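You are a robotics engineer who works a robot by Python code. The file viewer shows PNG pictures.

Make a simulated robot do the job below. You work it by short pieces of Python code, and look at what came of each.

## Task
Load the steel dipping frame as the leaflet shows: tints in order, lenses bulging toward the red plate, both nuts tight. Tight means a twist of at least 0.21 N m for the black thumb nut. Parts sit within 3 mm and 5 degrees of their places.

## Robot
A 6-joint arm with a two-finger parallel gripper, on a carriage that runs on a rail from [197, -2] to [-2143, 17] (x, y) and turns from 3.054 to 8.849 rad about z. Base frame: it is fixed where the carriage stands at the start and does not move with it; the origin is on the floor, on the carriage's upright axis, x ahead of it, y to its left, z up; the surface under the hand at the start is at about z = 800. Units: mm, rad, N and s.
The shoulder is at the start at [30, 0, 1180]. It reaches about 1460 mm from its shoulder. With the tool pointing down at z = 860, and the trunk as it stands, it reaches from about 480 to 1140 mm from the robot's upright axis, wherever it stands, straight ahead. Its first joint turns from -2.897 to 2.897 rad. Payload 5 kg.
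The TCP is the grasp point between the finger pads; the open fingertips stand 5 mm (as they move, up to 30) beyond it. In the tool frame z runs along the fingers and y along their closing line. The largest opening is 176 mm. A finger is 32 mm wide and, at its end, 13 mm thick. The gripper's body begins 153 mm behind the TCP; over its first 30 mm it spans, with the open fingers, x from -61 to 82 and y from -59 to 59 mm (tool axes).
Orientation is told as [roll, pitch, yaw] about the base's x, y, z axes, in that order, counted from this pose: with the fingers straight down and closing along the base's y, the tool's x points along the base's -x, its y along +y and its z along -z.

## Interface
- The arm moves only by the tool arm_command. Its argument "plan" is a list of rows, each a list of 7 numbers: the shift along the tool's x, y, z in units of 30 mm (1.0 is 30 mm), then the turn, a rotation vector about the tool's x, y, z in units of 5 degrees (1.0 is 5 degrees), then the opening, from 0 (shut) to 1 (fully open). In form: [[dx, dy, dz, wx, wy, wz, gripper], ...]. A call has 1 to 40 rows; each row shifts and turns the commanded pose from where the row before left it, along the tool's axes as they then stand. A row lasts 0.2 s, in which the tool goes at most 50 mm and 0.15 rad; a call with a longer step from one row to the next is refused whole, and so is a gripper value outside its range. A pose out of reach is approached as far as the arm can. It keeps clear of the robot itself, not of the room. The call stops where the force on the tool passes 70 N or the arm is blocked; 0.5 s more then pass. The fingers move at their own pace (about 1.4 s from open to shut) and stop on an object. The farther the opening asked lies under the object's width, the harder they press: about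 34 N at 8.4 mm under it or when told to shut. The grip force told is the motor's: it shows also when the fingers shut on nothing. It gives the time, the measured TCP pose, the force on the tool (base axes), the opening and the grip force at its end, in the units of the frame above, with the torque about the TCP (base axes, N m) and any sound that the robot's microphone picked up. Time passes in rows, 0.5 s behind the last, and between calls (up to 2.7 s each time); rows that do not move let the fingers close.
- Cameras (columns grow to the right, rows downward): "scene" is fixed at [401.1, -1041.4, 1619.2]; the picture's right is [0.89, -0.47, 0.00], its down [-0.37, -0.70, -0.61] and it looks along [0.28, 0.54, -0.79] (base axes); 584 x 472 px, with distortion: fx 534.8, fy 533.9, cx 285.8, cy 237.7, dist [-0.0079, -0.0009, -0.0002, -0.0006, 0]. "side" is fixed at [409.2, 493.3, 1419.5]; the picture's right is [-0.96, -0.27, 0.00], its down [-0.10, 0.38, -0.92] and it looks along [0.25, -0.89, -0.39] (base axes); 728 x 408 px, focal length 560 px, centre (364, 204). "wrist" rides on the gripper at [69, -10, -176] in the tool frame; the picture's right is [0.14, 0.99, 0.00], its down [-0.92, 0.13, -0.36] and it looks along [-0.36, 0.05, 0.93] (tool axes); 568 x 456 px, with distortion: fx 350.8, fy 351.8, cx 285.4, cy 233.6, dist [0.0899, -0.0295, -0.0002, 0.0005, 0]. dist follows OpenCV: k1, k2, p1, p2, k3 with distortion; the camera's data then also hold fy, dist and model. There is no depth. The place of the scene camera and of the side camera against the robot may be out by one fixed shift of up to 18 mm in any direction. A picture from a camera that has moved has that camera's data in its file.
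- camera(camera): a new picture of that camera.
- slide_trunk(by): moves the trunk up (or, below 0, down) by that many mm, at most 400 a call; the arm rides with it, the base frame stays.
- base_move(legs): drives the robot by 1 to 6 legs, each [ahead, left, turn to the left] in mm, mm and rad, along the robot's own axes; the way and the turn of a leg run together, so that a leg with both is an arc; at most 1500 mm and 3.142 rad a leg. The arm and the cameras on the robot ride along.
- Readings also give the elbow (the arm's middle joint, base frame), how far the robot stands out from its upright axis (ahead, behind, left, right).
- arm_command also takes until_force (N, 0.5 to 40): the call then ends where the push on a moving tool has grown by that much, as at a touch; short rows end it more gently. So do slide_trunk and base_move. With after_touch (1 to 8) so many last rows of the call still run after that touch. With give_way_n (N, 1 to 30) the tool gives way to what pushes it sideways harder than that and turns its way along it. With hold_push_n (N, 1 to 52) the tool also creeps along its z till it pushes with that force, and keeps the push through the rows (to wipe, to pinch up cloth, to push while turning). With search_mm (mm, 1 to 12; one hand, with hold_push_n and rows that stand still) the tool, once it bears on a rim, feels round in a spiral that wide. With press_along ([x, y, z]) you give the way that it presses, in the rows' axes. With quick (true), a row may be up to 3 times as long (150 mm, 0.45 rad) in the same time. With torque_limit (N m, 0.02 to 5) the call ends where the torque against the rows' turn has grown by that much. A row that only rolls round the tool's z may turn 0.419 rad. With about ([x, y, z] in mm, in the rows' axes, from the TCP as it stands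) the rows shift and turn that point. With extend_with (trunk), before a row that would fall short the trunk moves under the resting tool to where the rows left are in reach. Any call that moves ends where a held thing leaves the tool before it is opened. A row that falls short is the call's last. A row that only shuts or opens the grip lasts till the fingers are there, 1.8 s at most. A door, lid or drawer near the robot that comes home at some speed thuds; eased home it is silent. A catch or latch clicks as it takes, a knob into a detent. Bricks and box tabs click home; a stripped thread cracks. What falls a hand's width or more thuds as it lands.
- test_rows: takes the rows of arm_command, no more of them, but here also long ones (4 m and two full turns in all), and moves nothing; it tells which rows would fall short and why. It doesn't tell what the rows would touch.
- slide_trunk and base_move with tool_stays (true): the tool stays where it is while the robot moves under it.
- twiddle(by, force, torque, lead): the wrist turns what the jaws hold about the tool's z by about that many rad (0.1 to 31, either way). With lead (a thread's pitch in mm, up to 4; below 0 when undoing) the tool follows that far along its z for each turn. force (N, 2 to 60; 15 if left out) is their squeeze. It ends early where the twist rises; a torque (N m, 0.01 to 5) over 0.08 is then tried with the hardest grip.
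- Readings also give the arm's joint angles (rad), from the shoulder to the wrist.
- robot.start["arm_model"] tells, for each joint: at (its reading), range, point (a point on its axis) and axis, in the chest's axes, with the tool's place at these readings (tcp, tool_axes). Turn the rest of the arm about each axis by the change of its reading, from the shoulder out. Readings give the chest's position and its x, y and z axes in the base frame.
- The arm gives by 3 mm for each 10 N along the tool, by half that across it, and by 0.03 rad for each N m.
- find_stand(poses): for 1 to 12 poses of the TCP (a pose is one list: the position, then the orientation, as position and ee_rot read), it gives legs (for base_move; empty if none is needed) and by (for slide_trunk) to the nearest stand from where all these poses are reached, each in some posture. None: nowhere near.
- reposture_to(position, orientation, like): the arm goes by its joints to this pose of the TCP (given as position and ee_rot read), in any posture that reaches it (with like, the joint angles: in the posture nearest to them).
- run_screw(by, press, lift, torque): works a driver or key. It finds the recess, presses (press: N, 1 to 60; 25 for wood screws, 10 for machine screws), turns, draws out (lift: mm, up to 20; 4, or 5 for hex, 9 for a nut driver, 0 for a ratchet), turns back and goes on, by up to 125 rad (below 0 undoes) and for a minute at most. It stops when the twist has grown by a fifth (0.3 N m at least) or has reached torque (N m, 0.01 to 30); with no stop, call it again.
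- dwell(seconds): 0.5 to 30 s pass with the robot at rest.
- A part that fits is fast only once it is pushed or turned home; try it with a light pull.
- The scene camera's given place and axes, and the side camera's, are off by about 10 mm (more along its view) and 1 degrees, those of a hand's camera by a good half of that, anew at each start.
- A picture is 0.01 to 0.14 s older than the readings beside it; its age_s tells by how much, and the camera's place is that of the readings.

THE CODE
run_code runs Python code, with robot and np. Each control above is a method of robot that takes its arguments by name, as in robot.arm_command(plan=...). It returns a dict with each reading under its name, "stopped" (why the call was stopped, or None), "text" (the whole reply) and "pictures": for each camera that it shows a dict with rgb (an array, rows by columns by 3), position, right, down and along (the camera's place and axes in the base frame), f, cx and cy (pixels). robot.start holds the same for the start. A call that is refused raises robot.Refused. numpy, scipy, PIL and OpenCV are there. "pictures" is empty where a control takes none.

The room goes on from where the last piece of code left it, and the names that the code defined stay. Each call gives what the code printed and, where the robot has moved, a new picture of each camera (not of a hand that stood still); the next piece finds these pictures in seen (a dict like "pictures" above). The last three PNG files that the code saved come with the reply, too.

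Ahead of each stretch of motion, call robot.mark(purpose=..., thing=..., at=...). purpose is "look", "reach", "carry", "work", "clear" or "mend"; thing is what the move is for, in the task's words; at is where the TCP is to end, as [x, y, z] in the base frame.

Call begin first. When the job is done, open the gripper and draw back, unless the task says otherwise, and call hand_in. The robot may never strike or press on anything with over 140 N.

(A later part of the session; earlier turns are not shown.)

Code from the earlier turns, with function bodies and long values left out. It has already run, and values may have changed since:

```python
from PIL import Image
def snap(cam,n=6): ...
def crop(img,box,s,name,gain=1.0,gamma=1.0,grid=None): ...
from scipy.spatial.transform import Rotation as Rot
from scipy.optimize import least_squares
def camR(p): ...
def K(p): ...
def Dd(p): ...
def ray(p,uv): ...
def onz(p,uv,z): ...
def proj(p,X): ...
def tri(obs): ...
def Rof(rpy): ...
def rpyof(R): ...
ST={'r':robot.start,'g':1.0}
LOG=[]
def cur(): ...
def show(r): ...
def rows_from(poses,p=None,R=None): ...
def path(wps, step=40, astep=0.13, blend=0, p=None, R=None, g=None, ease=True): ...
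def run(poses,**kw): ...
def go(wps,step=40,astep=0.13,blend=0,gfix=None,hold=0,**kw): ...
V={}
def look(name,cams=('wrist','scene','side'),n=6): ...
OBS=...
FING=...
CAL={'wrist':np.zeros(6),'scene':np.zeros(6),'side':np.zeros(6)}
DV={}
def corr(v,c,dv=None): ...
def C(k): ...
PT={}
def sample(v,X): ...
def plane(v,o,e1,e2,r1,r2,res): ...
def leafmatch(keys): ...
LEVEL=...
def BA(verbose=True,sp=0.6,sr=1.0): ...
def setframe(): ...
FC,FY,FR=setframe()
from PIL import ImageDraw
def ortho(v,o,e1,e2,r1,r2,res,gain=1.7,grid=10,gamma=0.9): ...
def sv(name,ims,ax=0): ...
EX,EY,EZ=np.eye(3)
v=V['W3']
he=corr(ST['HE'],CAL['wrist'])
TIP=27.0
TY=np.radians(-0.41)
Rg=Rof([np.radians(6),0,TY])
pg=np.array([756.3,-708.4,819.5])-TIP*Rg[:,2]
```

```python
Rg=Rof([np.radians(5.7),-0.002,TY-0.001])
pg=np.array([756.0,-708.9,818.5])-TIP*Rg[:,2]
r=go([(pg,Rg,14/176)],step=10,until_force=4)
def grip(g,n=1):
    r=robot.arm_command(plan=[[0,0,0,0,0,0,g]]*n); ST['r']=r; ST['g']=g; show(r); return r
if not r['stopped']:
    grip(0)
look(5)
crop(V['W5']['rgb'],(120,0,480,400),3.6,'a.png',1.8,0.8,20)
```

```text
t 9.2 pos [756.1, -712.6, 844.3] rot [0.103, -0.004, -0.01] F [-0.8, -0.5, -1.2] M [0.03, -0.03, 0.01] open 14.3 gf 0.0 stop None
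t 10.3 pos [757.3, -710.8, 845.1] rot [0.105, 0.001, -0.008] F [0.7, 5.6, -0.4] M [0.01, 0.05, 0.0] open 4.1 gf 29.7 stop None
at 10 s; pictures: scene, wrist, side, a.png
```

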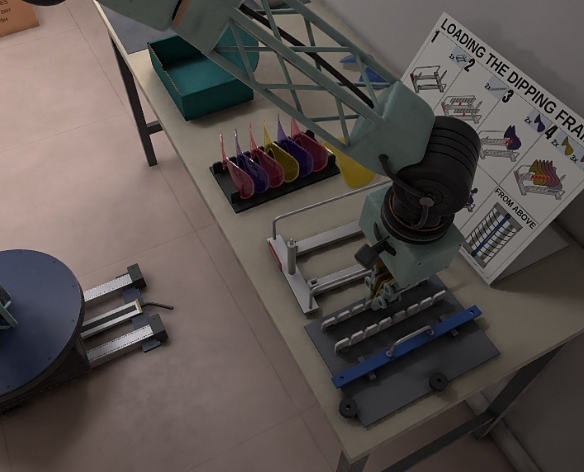

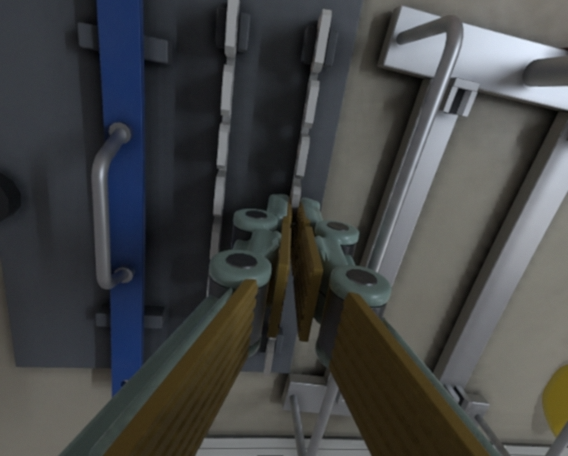

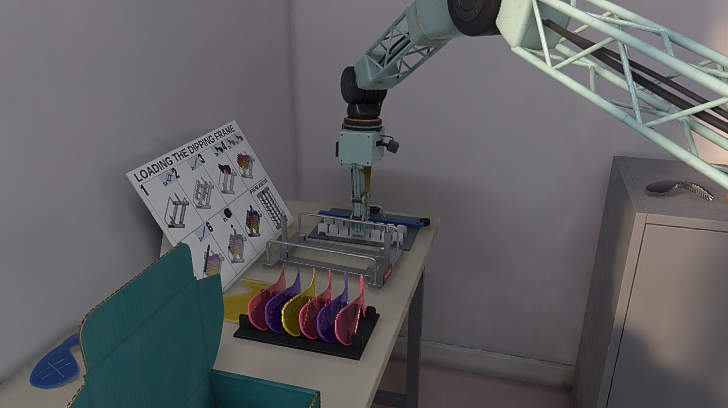

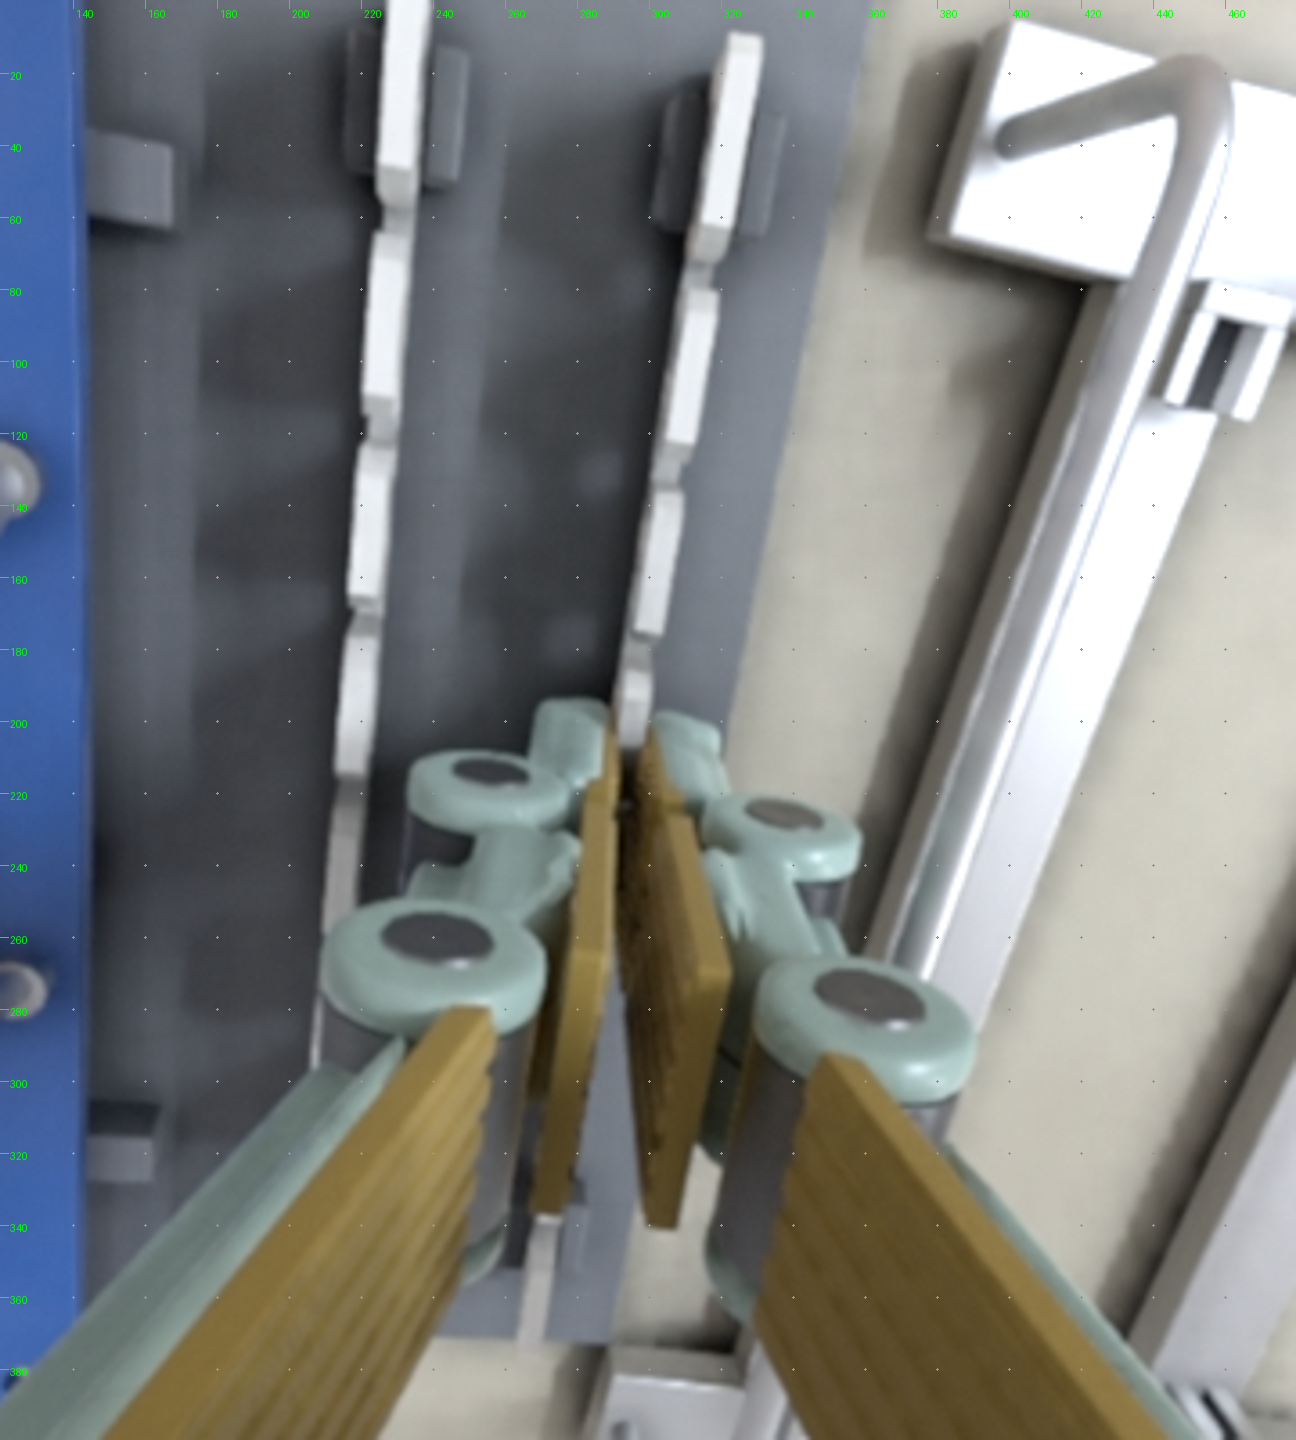

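```python
def meas(r=None):
    r=r or ST['r']; return np.array(r['position'],float),Rof(r['ee_rot'])
def blendp(a,b,k): return a[0]+(b[0]-a[0])*k, a[1]@Rot.from_rotvec(k*Rot.from_matrix(a[1].T@b[1]).as_rotvec()).as_matrix()
m=meas(robot.start); c=m; n=1
for (tp,tR,g),mp,mr in LOG:
    c=(c[0]+c[1]@m[1].T@(tp-m[0]),c[1]@m[1].T@tR); m=(np.array(mp),Rof(mr)); n+=1
    print(m[0]-c[0],Rot.from_matrix(m[1]@c[1].T).as_rotvec()*1000); c=blendp(c,m,1/n)
ST['cmd']=c; ST['n']=n
def cur(): return ST['cmd'][0].copy(),ST['cmd'][1].copy()
def after(r,c,reset=False):
    ST['r']=r; m=meas(r); show(r)
    d=m[0]-c[0]; w=Rot.from_matrix(m[1]@c[1].T).as_rotvec()*1000
    print('   meas-cmd',d,w)
    F=np.array(r['contact_force'])
    if r['stopped'] or reset:
        Ft=m[1].T@F
        ST['cmd']=(m[0]-m[1]@(Ft*[0.15,0.15,0.3]),m[1]); ST['n']=1
    elif np.linalg.norm(F)<2.5:
        ST['n']=min(ST['n']+1,10); ST['cmd']=blendp(c,m,1/ST['n'])
    else: ST['cmd']=c
    std=('time','position','ee_rot','contact_force','moment','opening','grip_force','joint angles','elbow','joints allow','trunk travel','robot x','stands out','chest')
    for l in r['text'].split('\n'):
        if not l.startswith(std): print('   >>',l)
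    return r
def run(poses,**kw):
    r=robot.arm_command(plan=rows_from(poses),**kw); ST['g']=poses[-1][2]
    return after(r,(np.array(poses[-1][0],float),poses[-1][1]))
def grip(g,n=1):
    r=robot.arm_command(plan=[[0,0,0,0,0,0,g]]*n); ST['g']=g; return after(r,cur())
def FL(x,y,z): return FC+FR@np.array([x,y,z],float)
p,R=cur(); print(p,rpyof(R))
Rf=Rof([0,0,FY])
robot.mark(purpose='carry',thing='first comb',at=list(FL(0,45,852)))
go([(p+[0,-1,25],R,0),(p+[6,0,105],R,0),(FL(0,-45,962),Rf,0),(FL(0,45,955),Rf,0),(FL(0,45,877),Rf,0)],step=32,blend=18)
look(6)
crop(V['W6']['rgb'],(120,0,480,400),3.6,'a.png',1.6,0.8,20)
crop(V['S6']['rgb'],(260,170,430,290),9,'b.png',2.0,0.8,10)
sv('c.png',[ortho(C(k),FL(0,45,0),FR[:,0],EZ,(-135,135),(800,880),1/5.5,g) for k,g in [('D6',1.7),('S6',2)]])
```

```text
[ 0.3 -0.6 -0.1] [ 1.  1. -0.]
[ 1.42 -0.47  0.56] [1.5 1.5 1. ]
[-0.56  1.59  0.42] [1.   0.   3.67]
[-0.03  1.2   0.9 ] [-4.01 -3.95 -0.1 ]
[ 0.24 -0.16 -0.35] [ 0.29 -5.19 -1.92]
[ 755.9  -712.47  844.6 ] [ 0.1   0.   -0.01]
t 13.1 pos [786.6, -547.3, 877.6] rot [-0.002, 0.001, -0.076] F [0.4, 0.0, -0.6] M [-0.04, -0.08, 0.01] open 4.1 gf 29.7 stop None
   meas-cmd [0.06 1.38 0.6 ] [-1.92  1.15  2.93]
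at 13 s; pictures: scene, wrist, side, a.png, b.png, c.png
```

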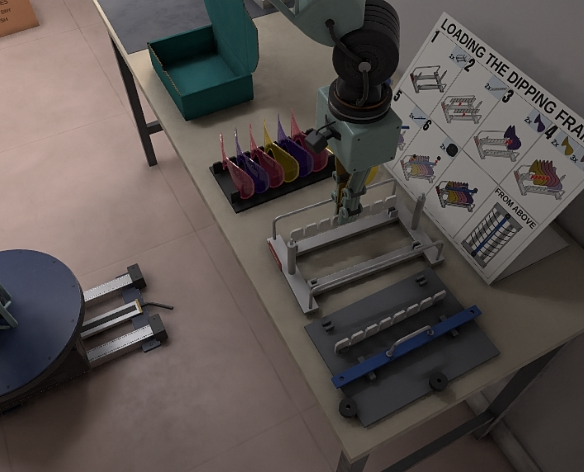

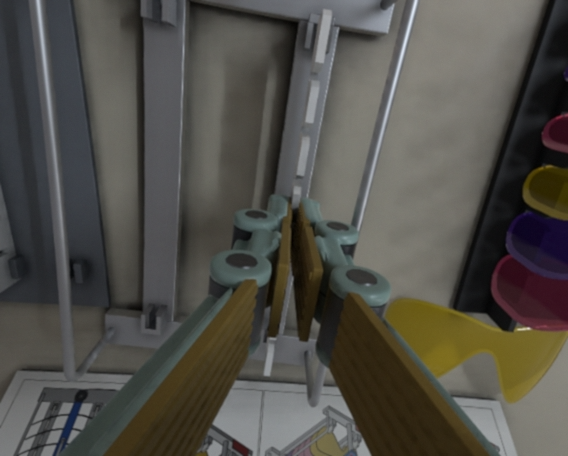

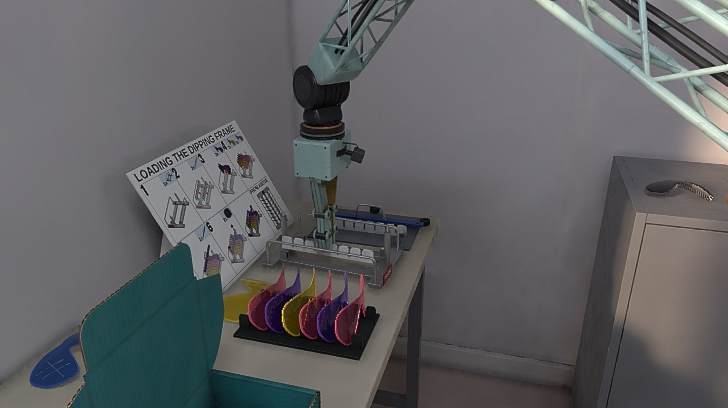

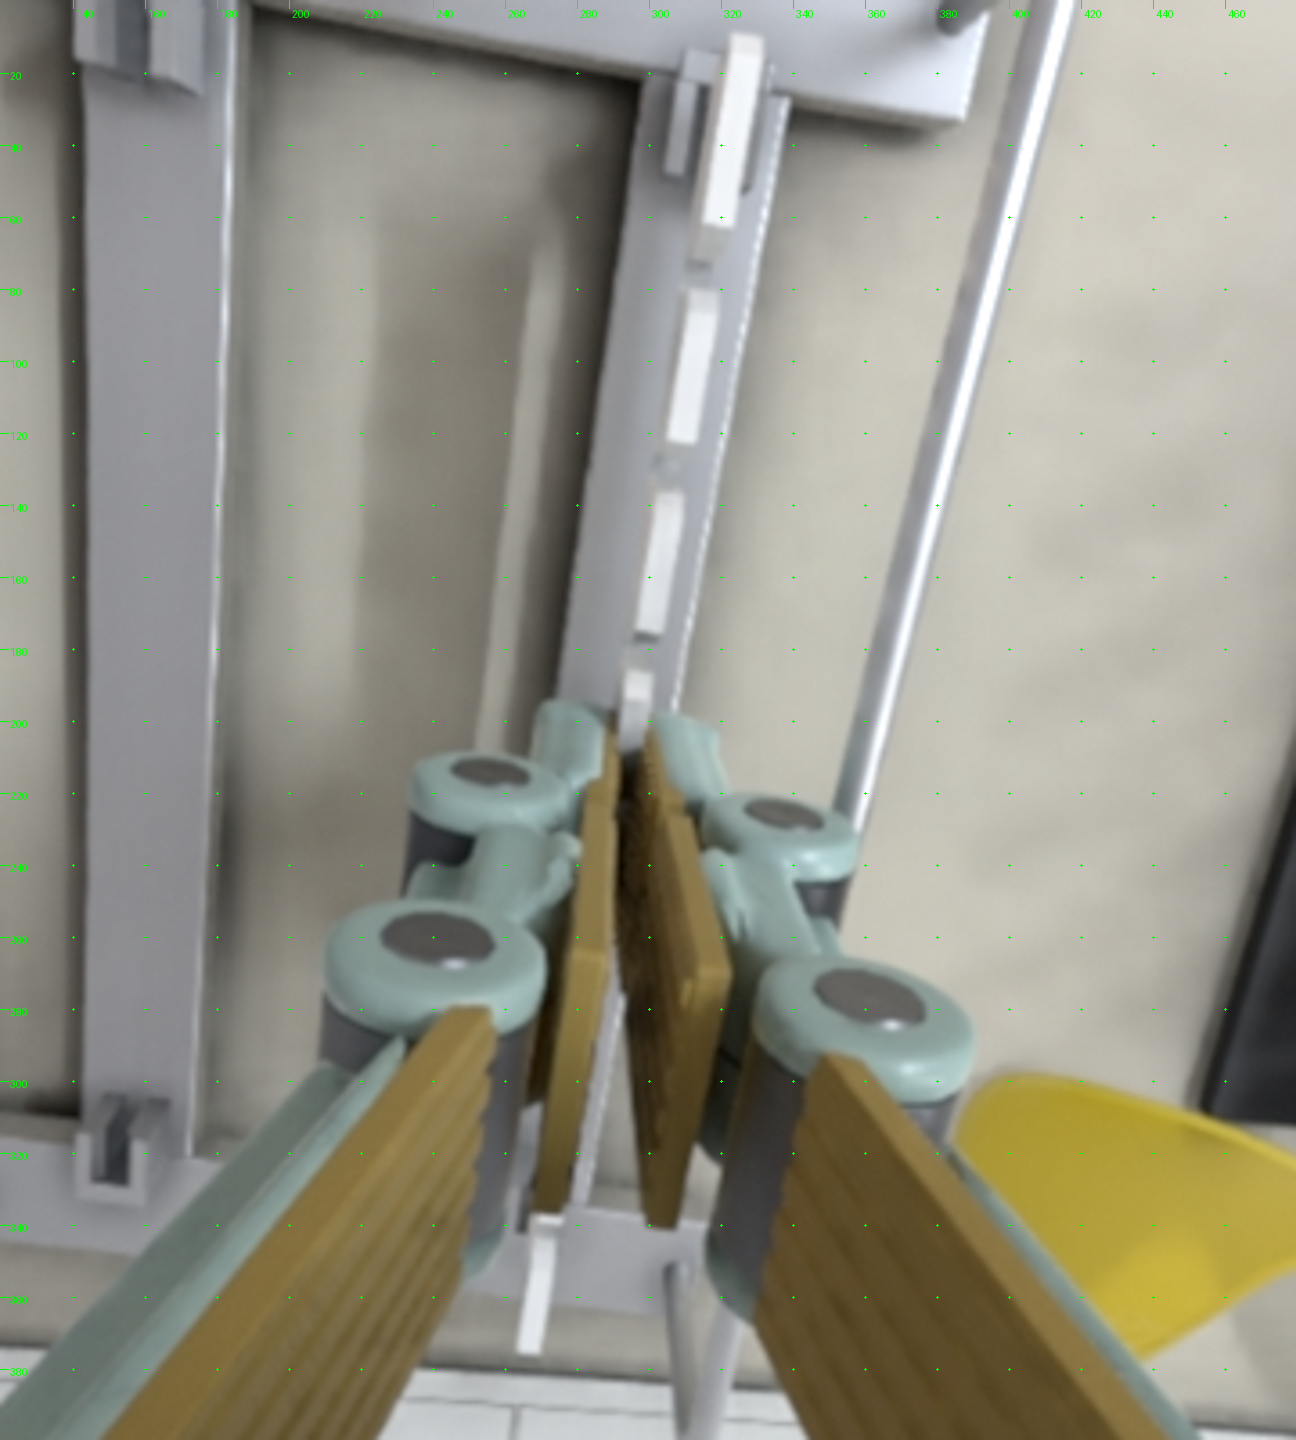

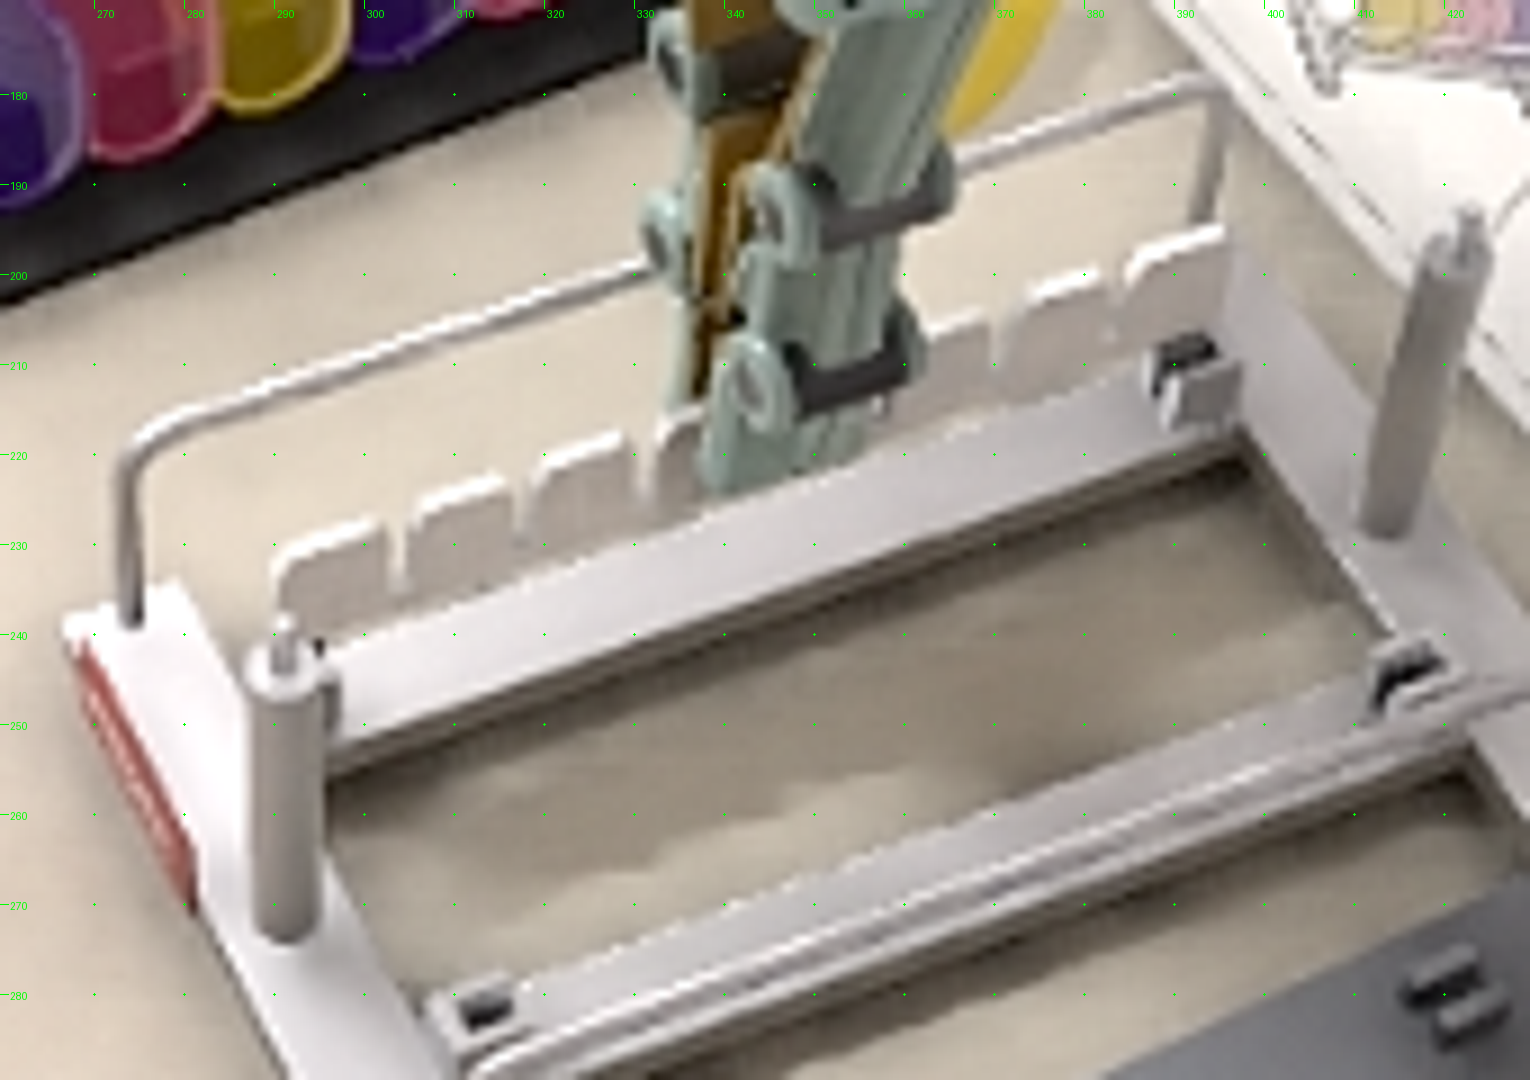

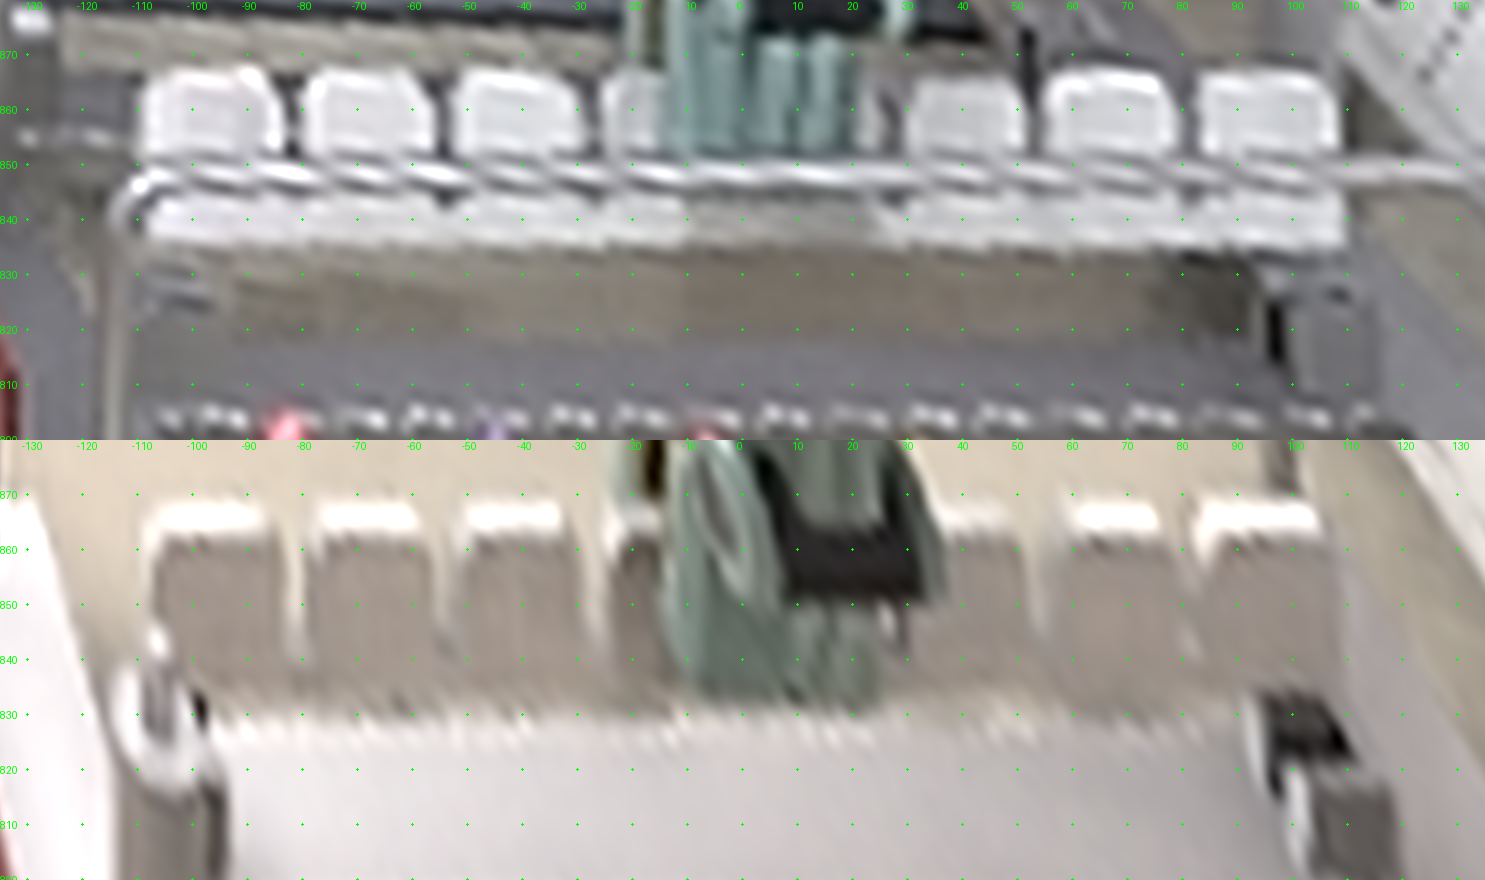

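```python
def ends(k,y,zc,gain=1.6):
    a=[np.hstack([ortho(C(k),FL(0,0,z),FR[:,0],FR[:,1],(sx*100-25,sx*100+25),(yy-15,yy+15),1/14,gain,grid=5) for sx in (-1,1)]) for z,yy in ((zc,y),(828,y),(828,-y))]
    sv('a.png',a)
ends('W6',45,861.5)
```

```text
at 13 s; pictures: a.png
```

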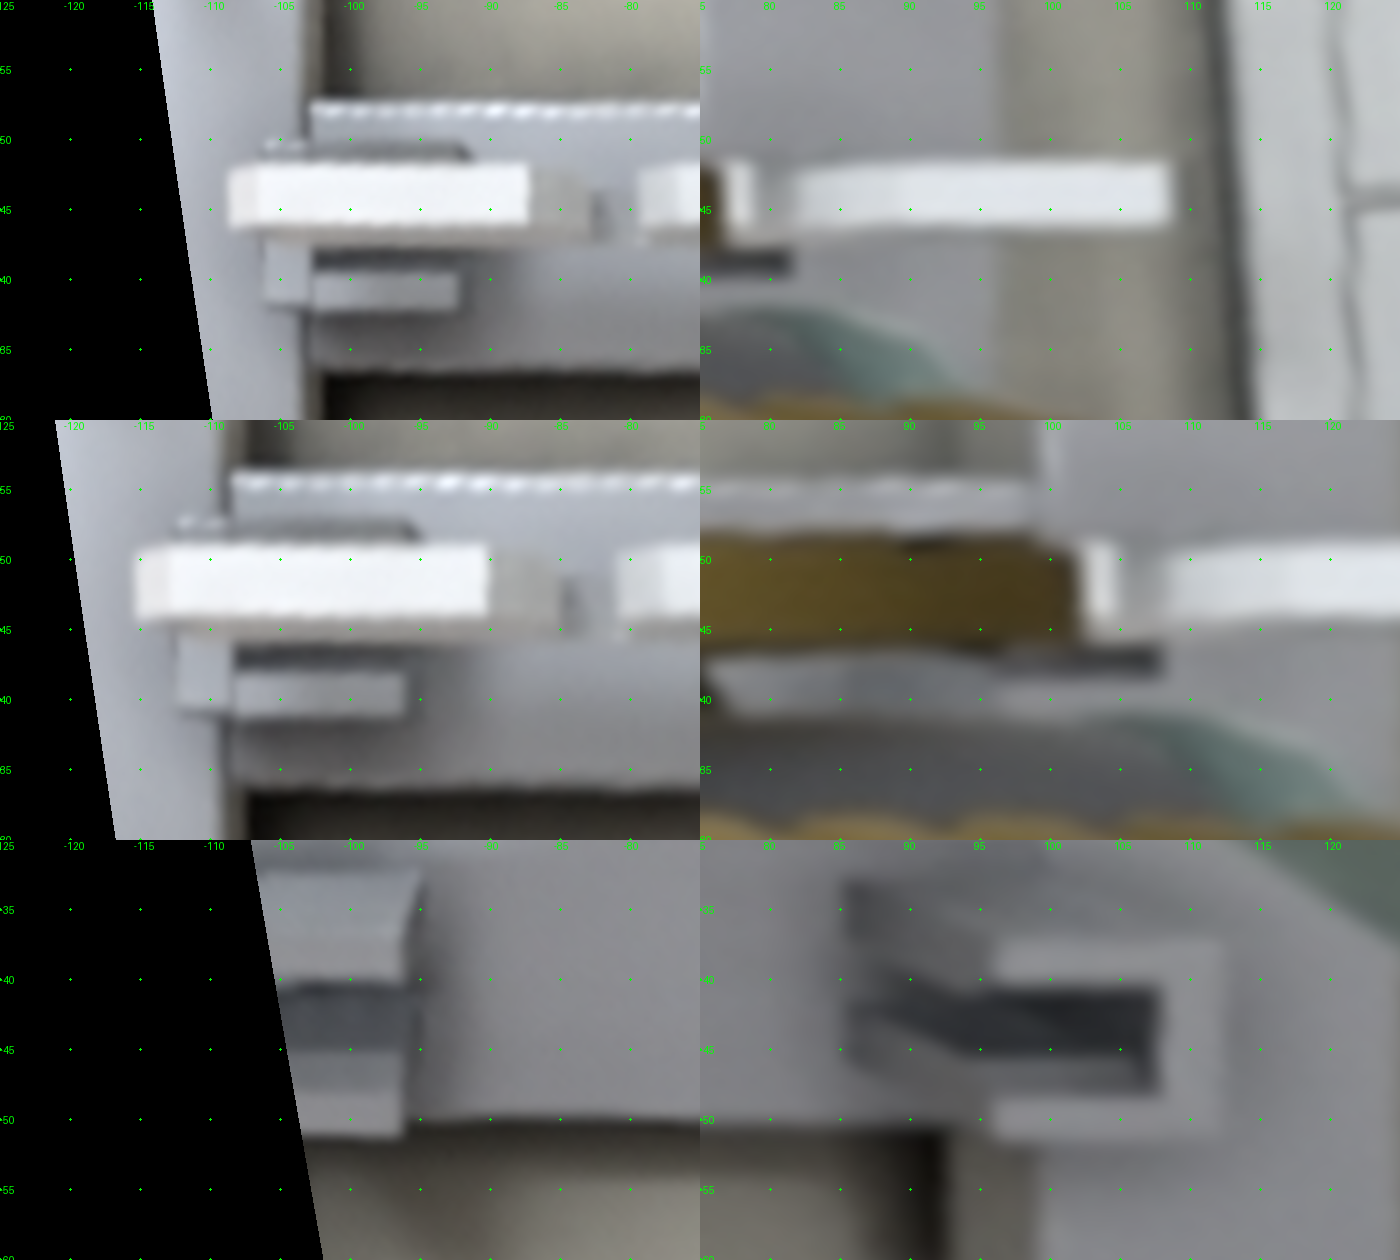

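```python
p,R=cur(); q=p+FR@[0.45,-0.3,0]
r=go([(q+[0,0,-4],R,0),(q+[0,0,-26.5],R,0)],step=3,until_force=4)
look(7)
sv('c.png',[ortho(C(k),FL(0,45,0),FR[:,0],EZ,(-135,135),(800,880),1/5.5,g) for k,g in [('D7',1.7),('S7',2)]])
ends('W7',45,r['position'][2]-15)
```

```text
t 15.3 pos [788.6, -549.2, 857.4] rot [0.0, -0.004, -0.079] F [-0.2, 1.8, -0.5] M [0.02, -0.02, -0.07] open 4.1 gf 29.5 stop stopped in row 9: the force on the tool changed by as much as was asked; the commanded pose now lies on the row's line, as far along as the tool got
   meas-cmd [ 1.63 -0.38  6.81] [-0.04 -4.15 -0.49]
   >> stopped in row 9: the force on the tool changed by as much as was asked; the commanded pose now lies on the row's line, as far along as the tool got
at 15 s; pictures: scene, wrist, side, c.png, a.png
```

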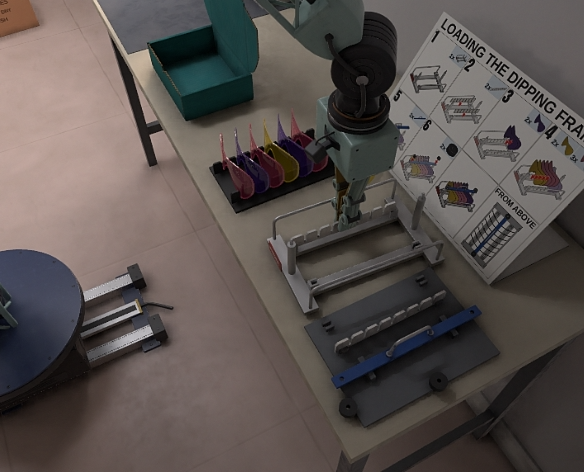

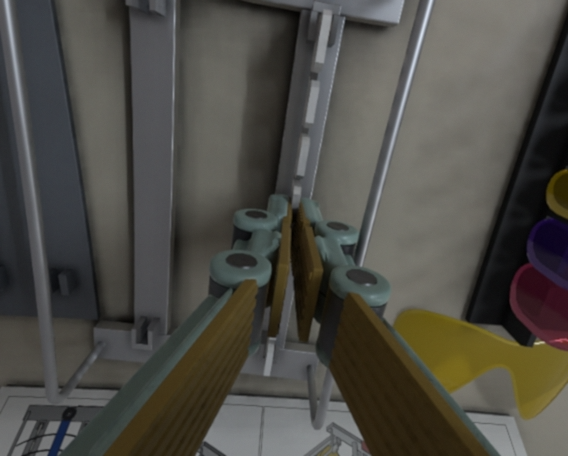

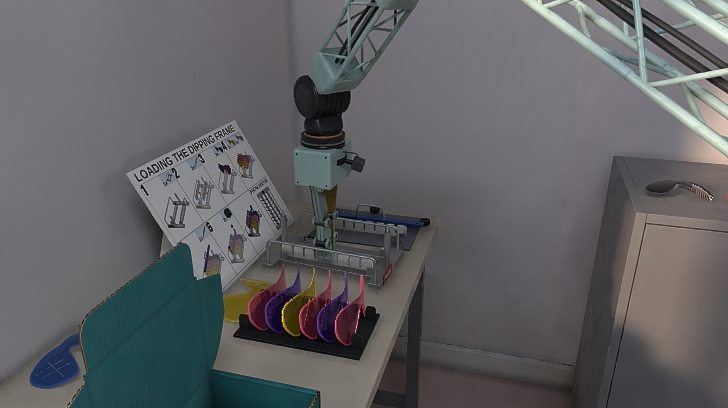

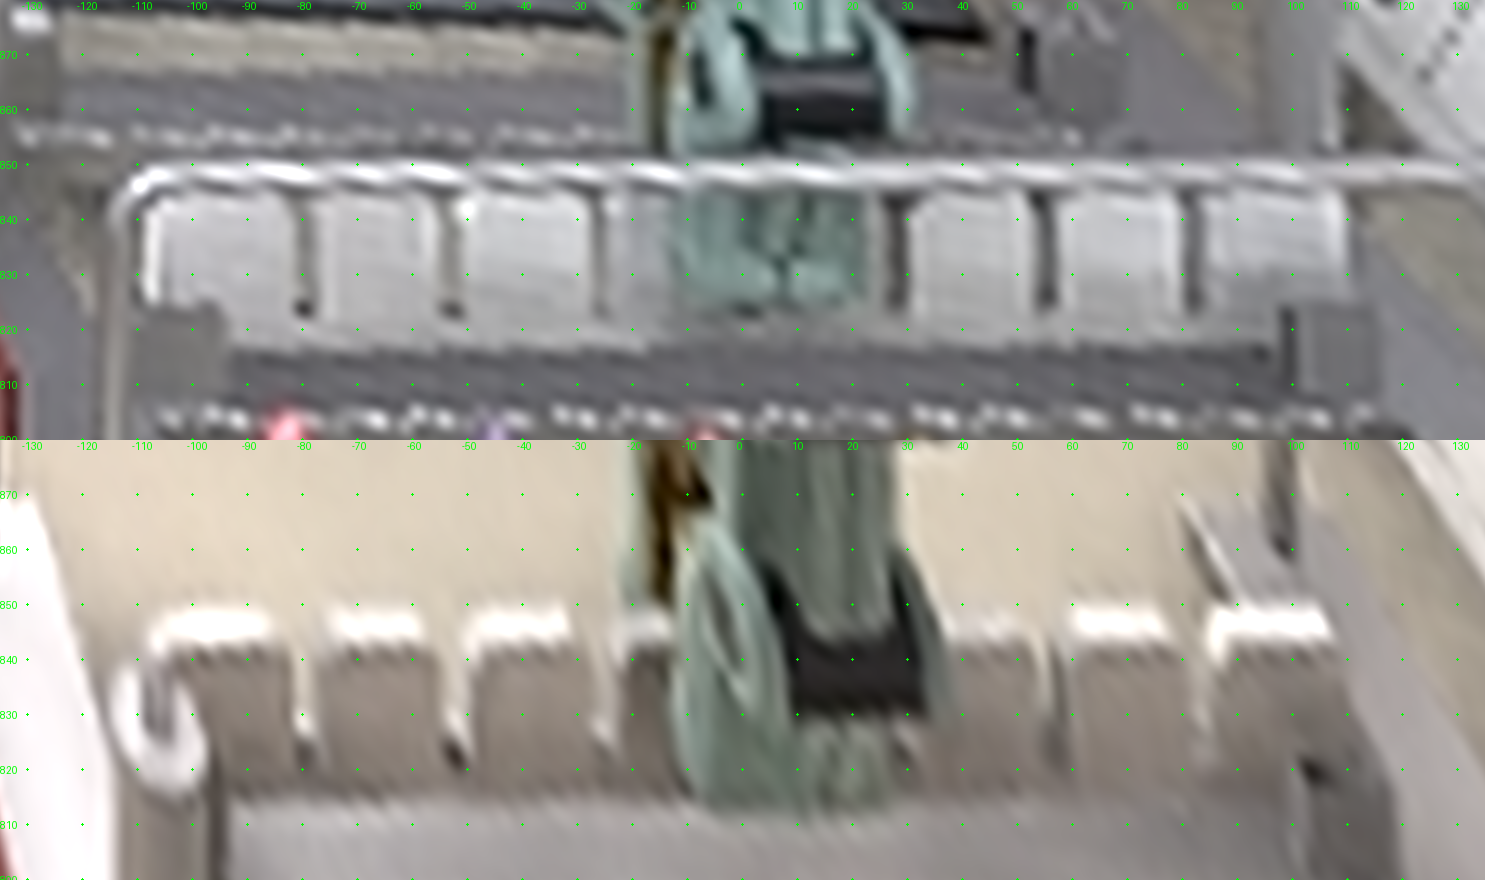

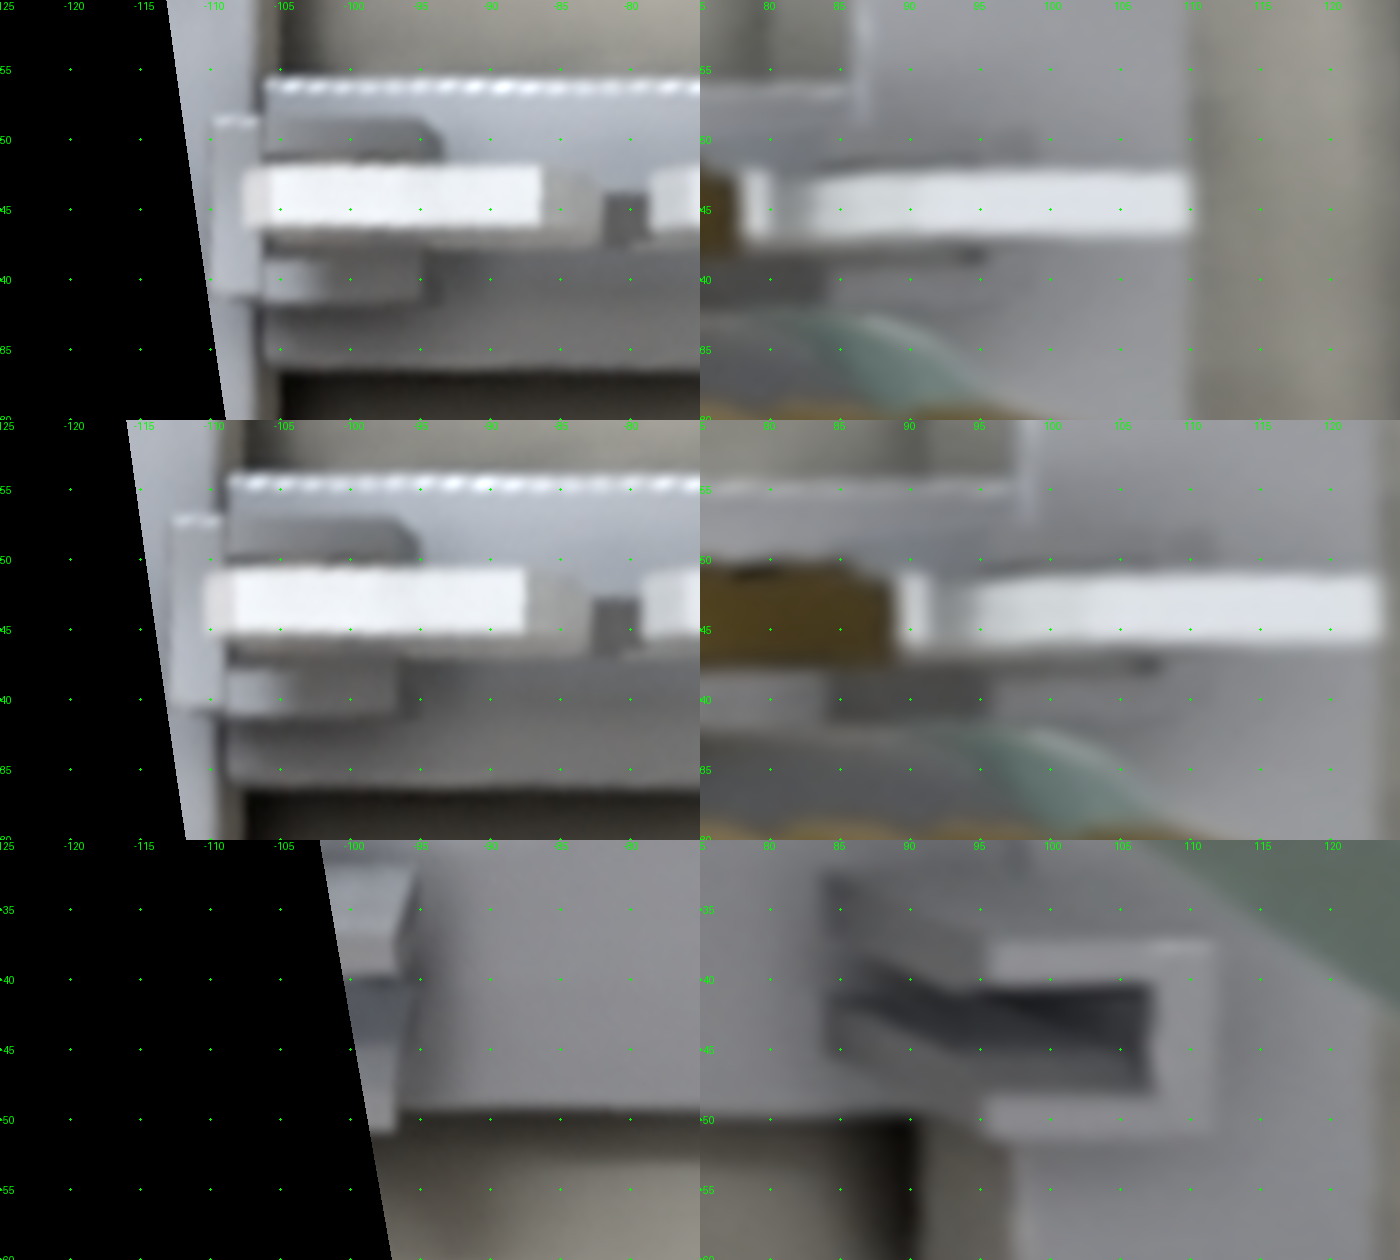

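```python
def run(poses,**kw):
    c0=cur(); r=robot.arm_command(plan=rows_from(poses),**kw); ST['g']=poses[-1][2]
    c=(np.array(poses[-1][0],float),poses[-1][1])
    if r['stopped'] and "on the row's line" in r['stopped']:
        m=meas(r); pts=[c0]+[(np.array(a,float),b) for a,b,g in poses]; best=None
        for a,b in zip(pts[:-1],pts[1:]):
            d=b[0]-a[0]; t=np.clip((m[0]-a[0])@d/max(d@d,1e-9),0,1); e=np.linalg.norm(a[0]+t*d-m[0])
            if best is None or e<best[0]: best=(e,blendp(a,b,t))
        n=ST['n']; after(r,best[1]); ST['cmd']=best[1]; ST['n']=min(n,4); return r
    return after(r,c)
def show(r): print('t',r['time'],'pos',r['position'],'rot',r['ee_rot'],'F',r['contact_force'],'M',r['moment'],'open',r['opening'],'gf',r['grip_force'])
ST['cmd']=(np.array([q[0],q[1],857.2]),R); ST['n']=4
robot.mark(purpose='work',thing='first comb',at=list(FL(0,45,852)))
r=go([(np.array([q[0],q[1],849.5]),R,0)],step=1.5,until_force=14,hold=3)
look(8)
sv('c.png',[ortho(C(k),FL(0,45,0),FR[:,0],EZ,(-135,135),(800,880),1/5.5,g) for k,g in [('D8',1.7),('S8',2),('S0',2)]])
```

```text
t 17.4 pos [787.6, -548.5, 852.1] rot [0.0, 0.0, -0.079] F [-0.1, 4.2, 0.8] M [0.16, 0.17, -0.06] open 4.1 gf 29.6
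   meas-cmd [0.63 0.32 2.6 ] [ 0.27 -0.16 -0.49]
   >> mean force: [-0.48, 4.19, 0.88]
at 17 s; pictures: scene, wrist, side, c.png
```

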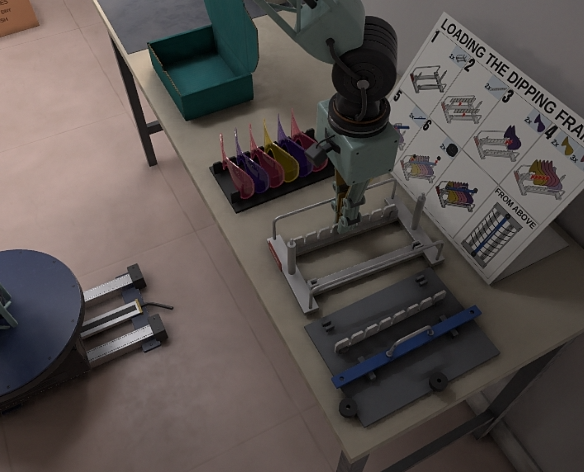

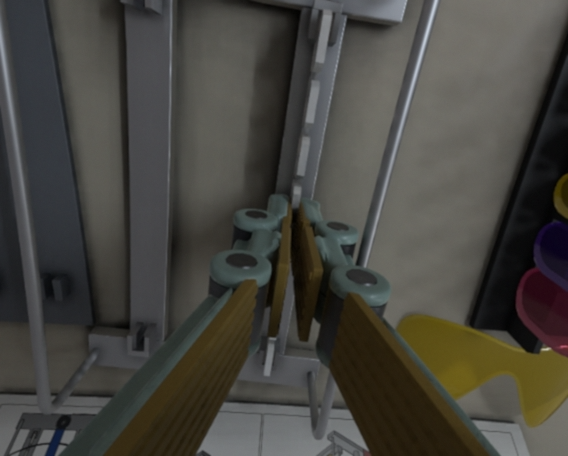

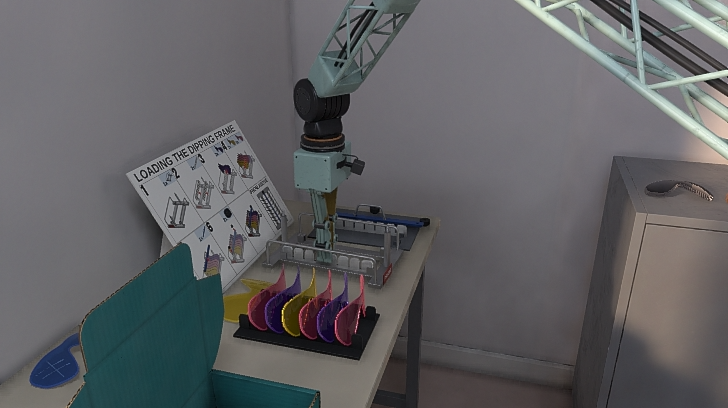

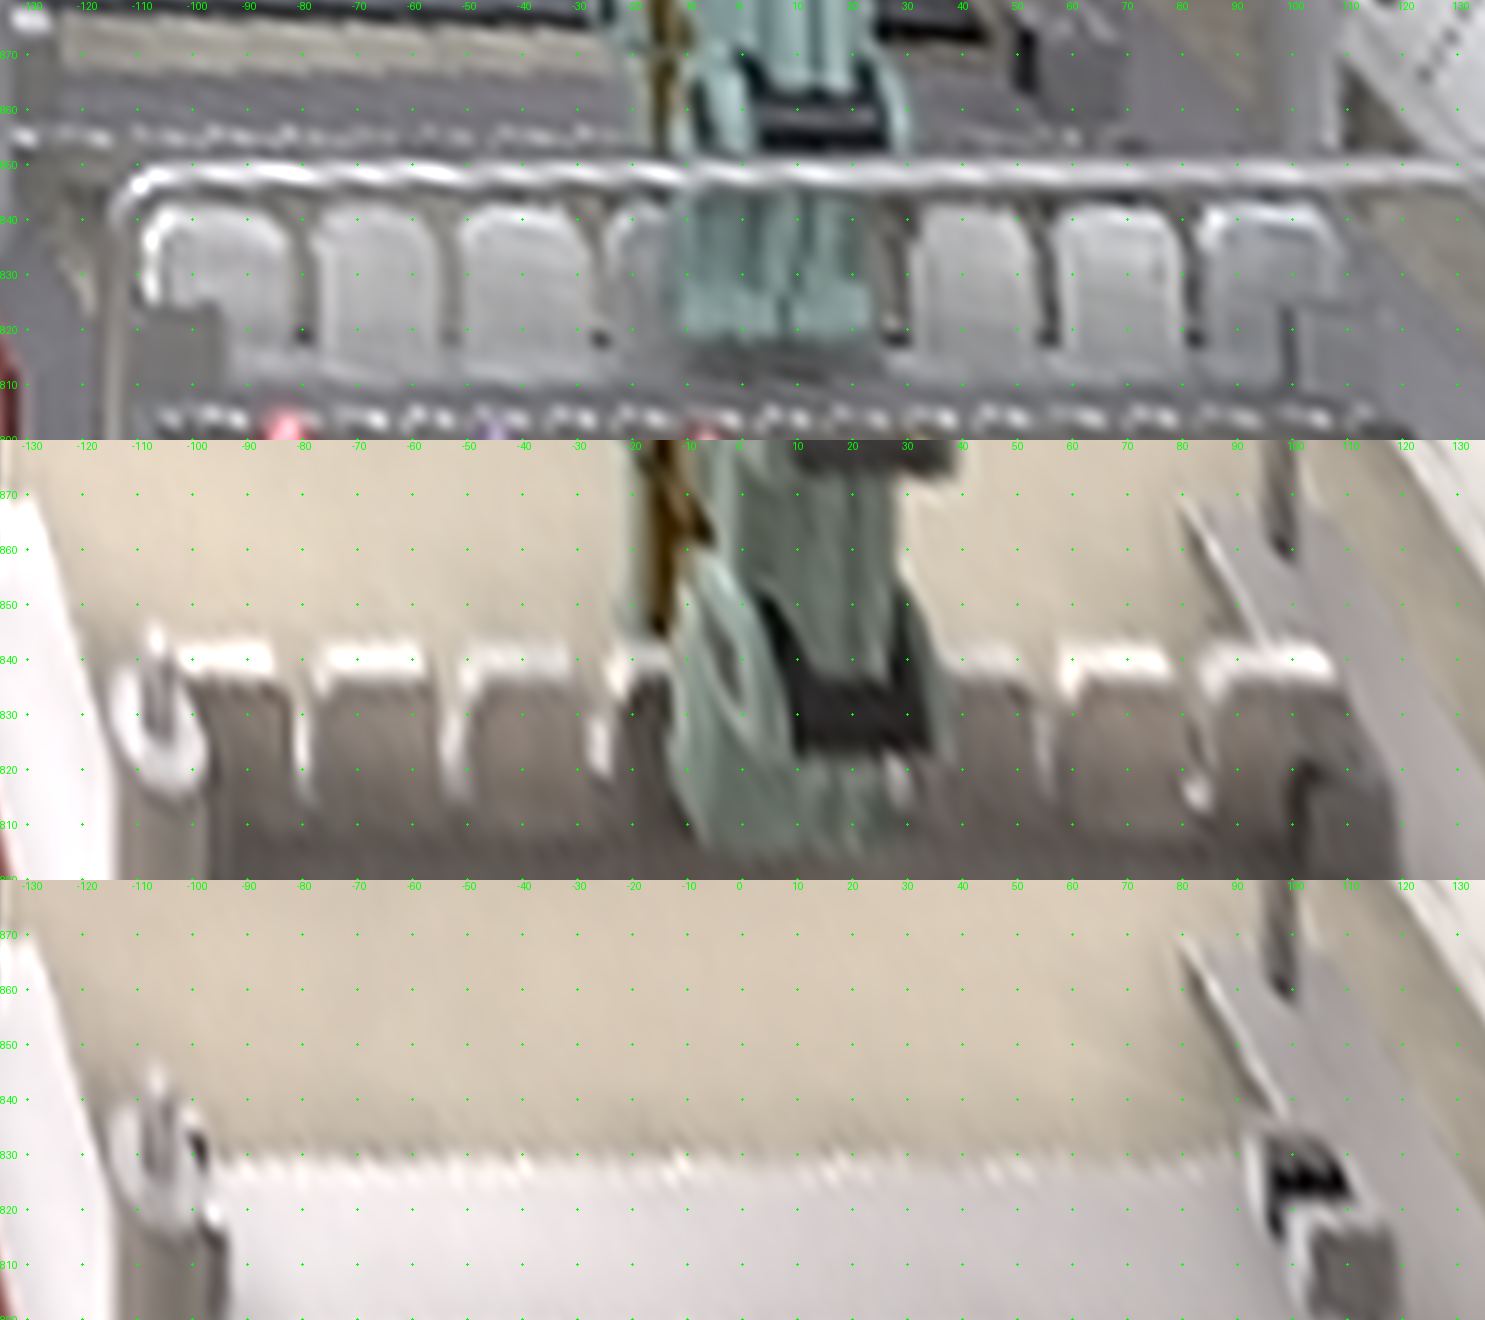

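```python
p,R=cur()
r=go([(p+[0,0.5,-3],R,0)],step=1.0,until_force=12,hold=3)
look(9)
sv('c.png',[ortho(C(k),FL(0,45,0),FR[:,0],EZ,(-135,135),(800,880),1/5.5,g) for k,g in [('D9',1.7),('S9',2)]])
crop(V['W9']['rgb'],(200,150,420,400),5,'a.png',1.6,0.8,20)
```

```text
t 19.2 pos [787.7, -548.3, 852.0] rot [-0.003, 0.002, -0.078] F [-0.2, 1.1, 6.2] M [0.03, 0.19, -0.05] open 4.1 gf 29.7
   meas-cmd [0.73 0.02 5.5 ] [-2.56  2.06  0.51]
   >> mean force: [-0.91, 0.86, 6.93]
at 19 s; pictures: scene, wrist, side, c.png, a.png
```

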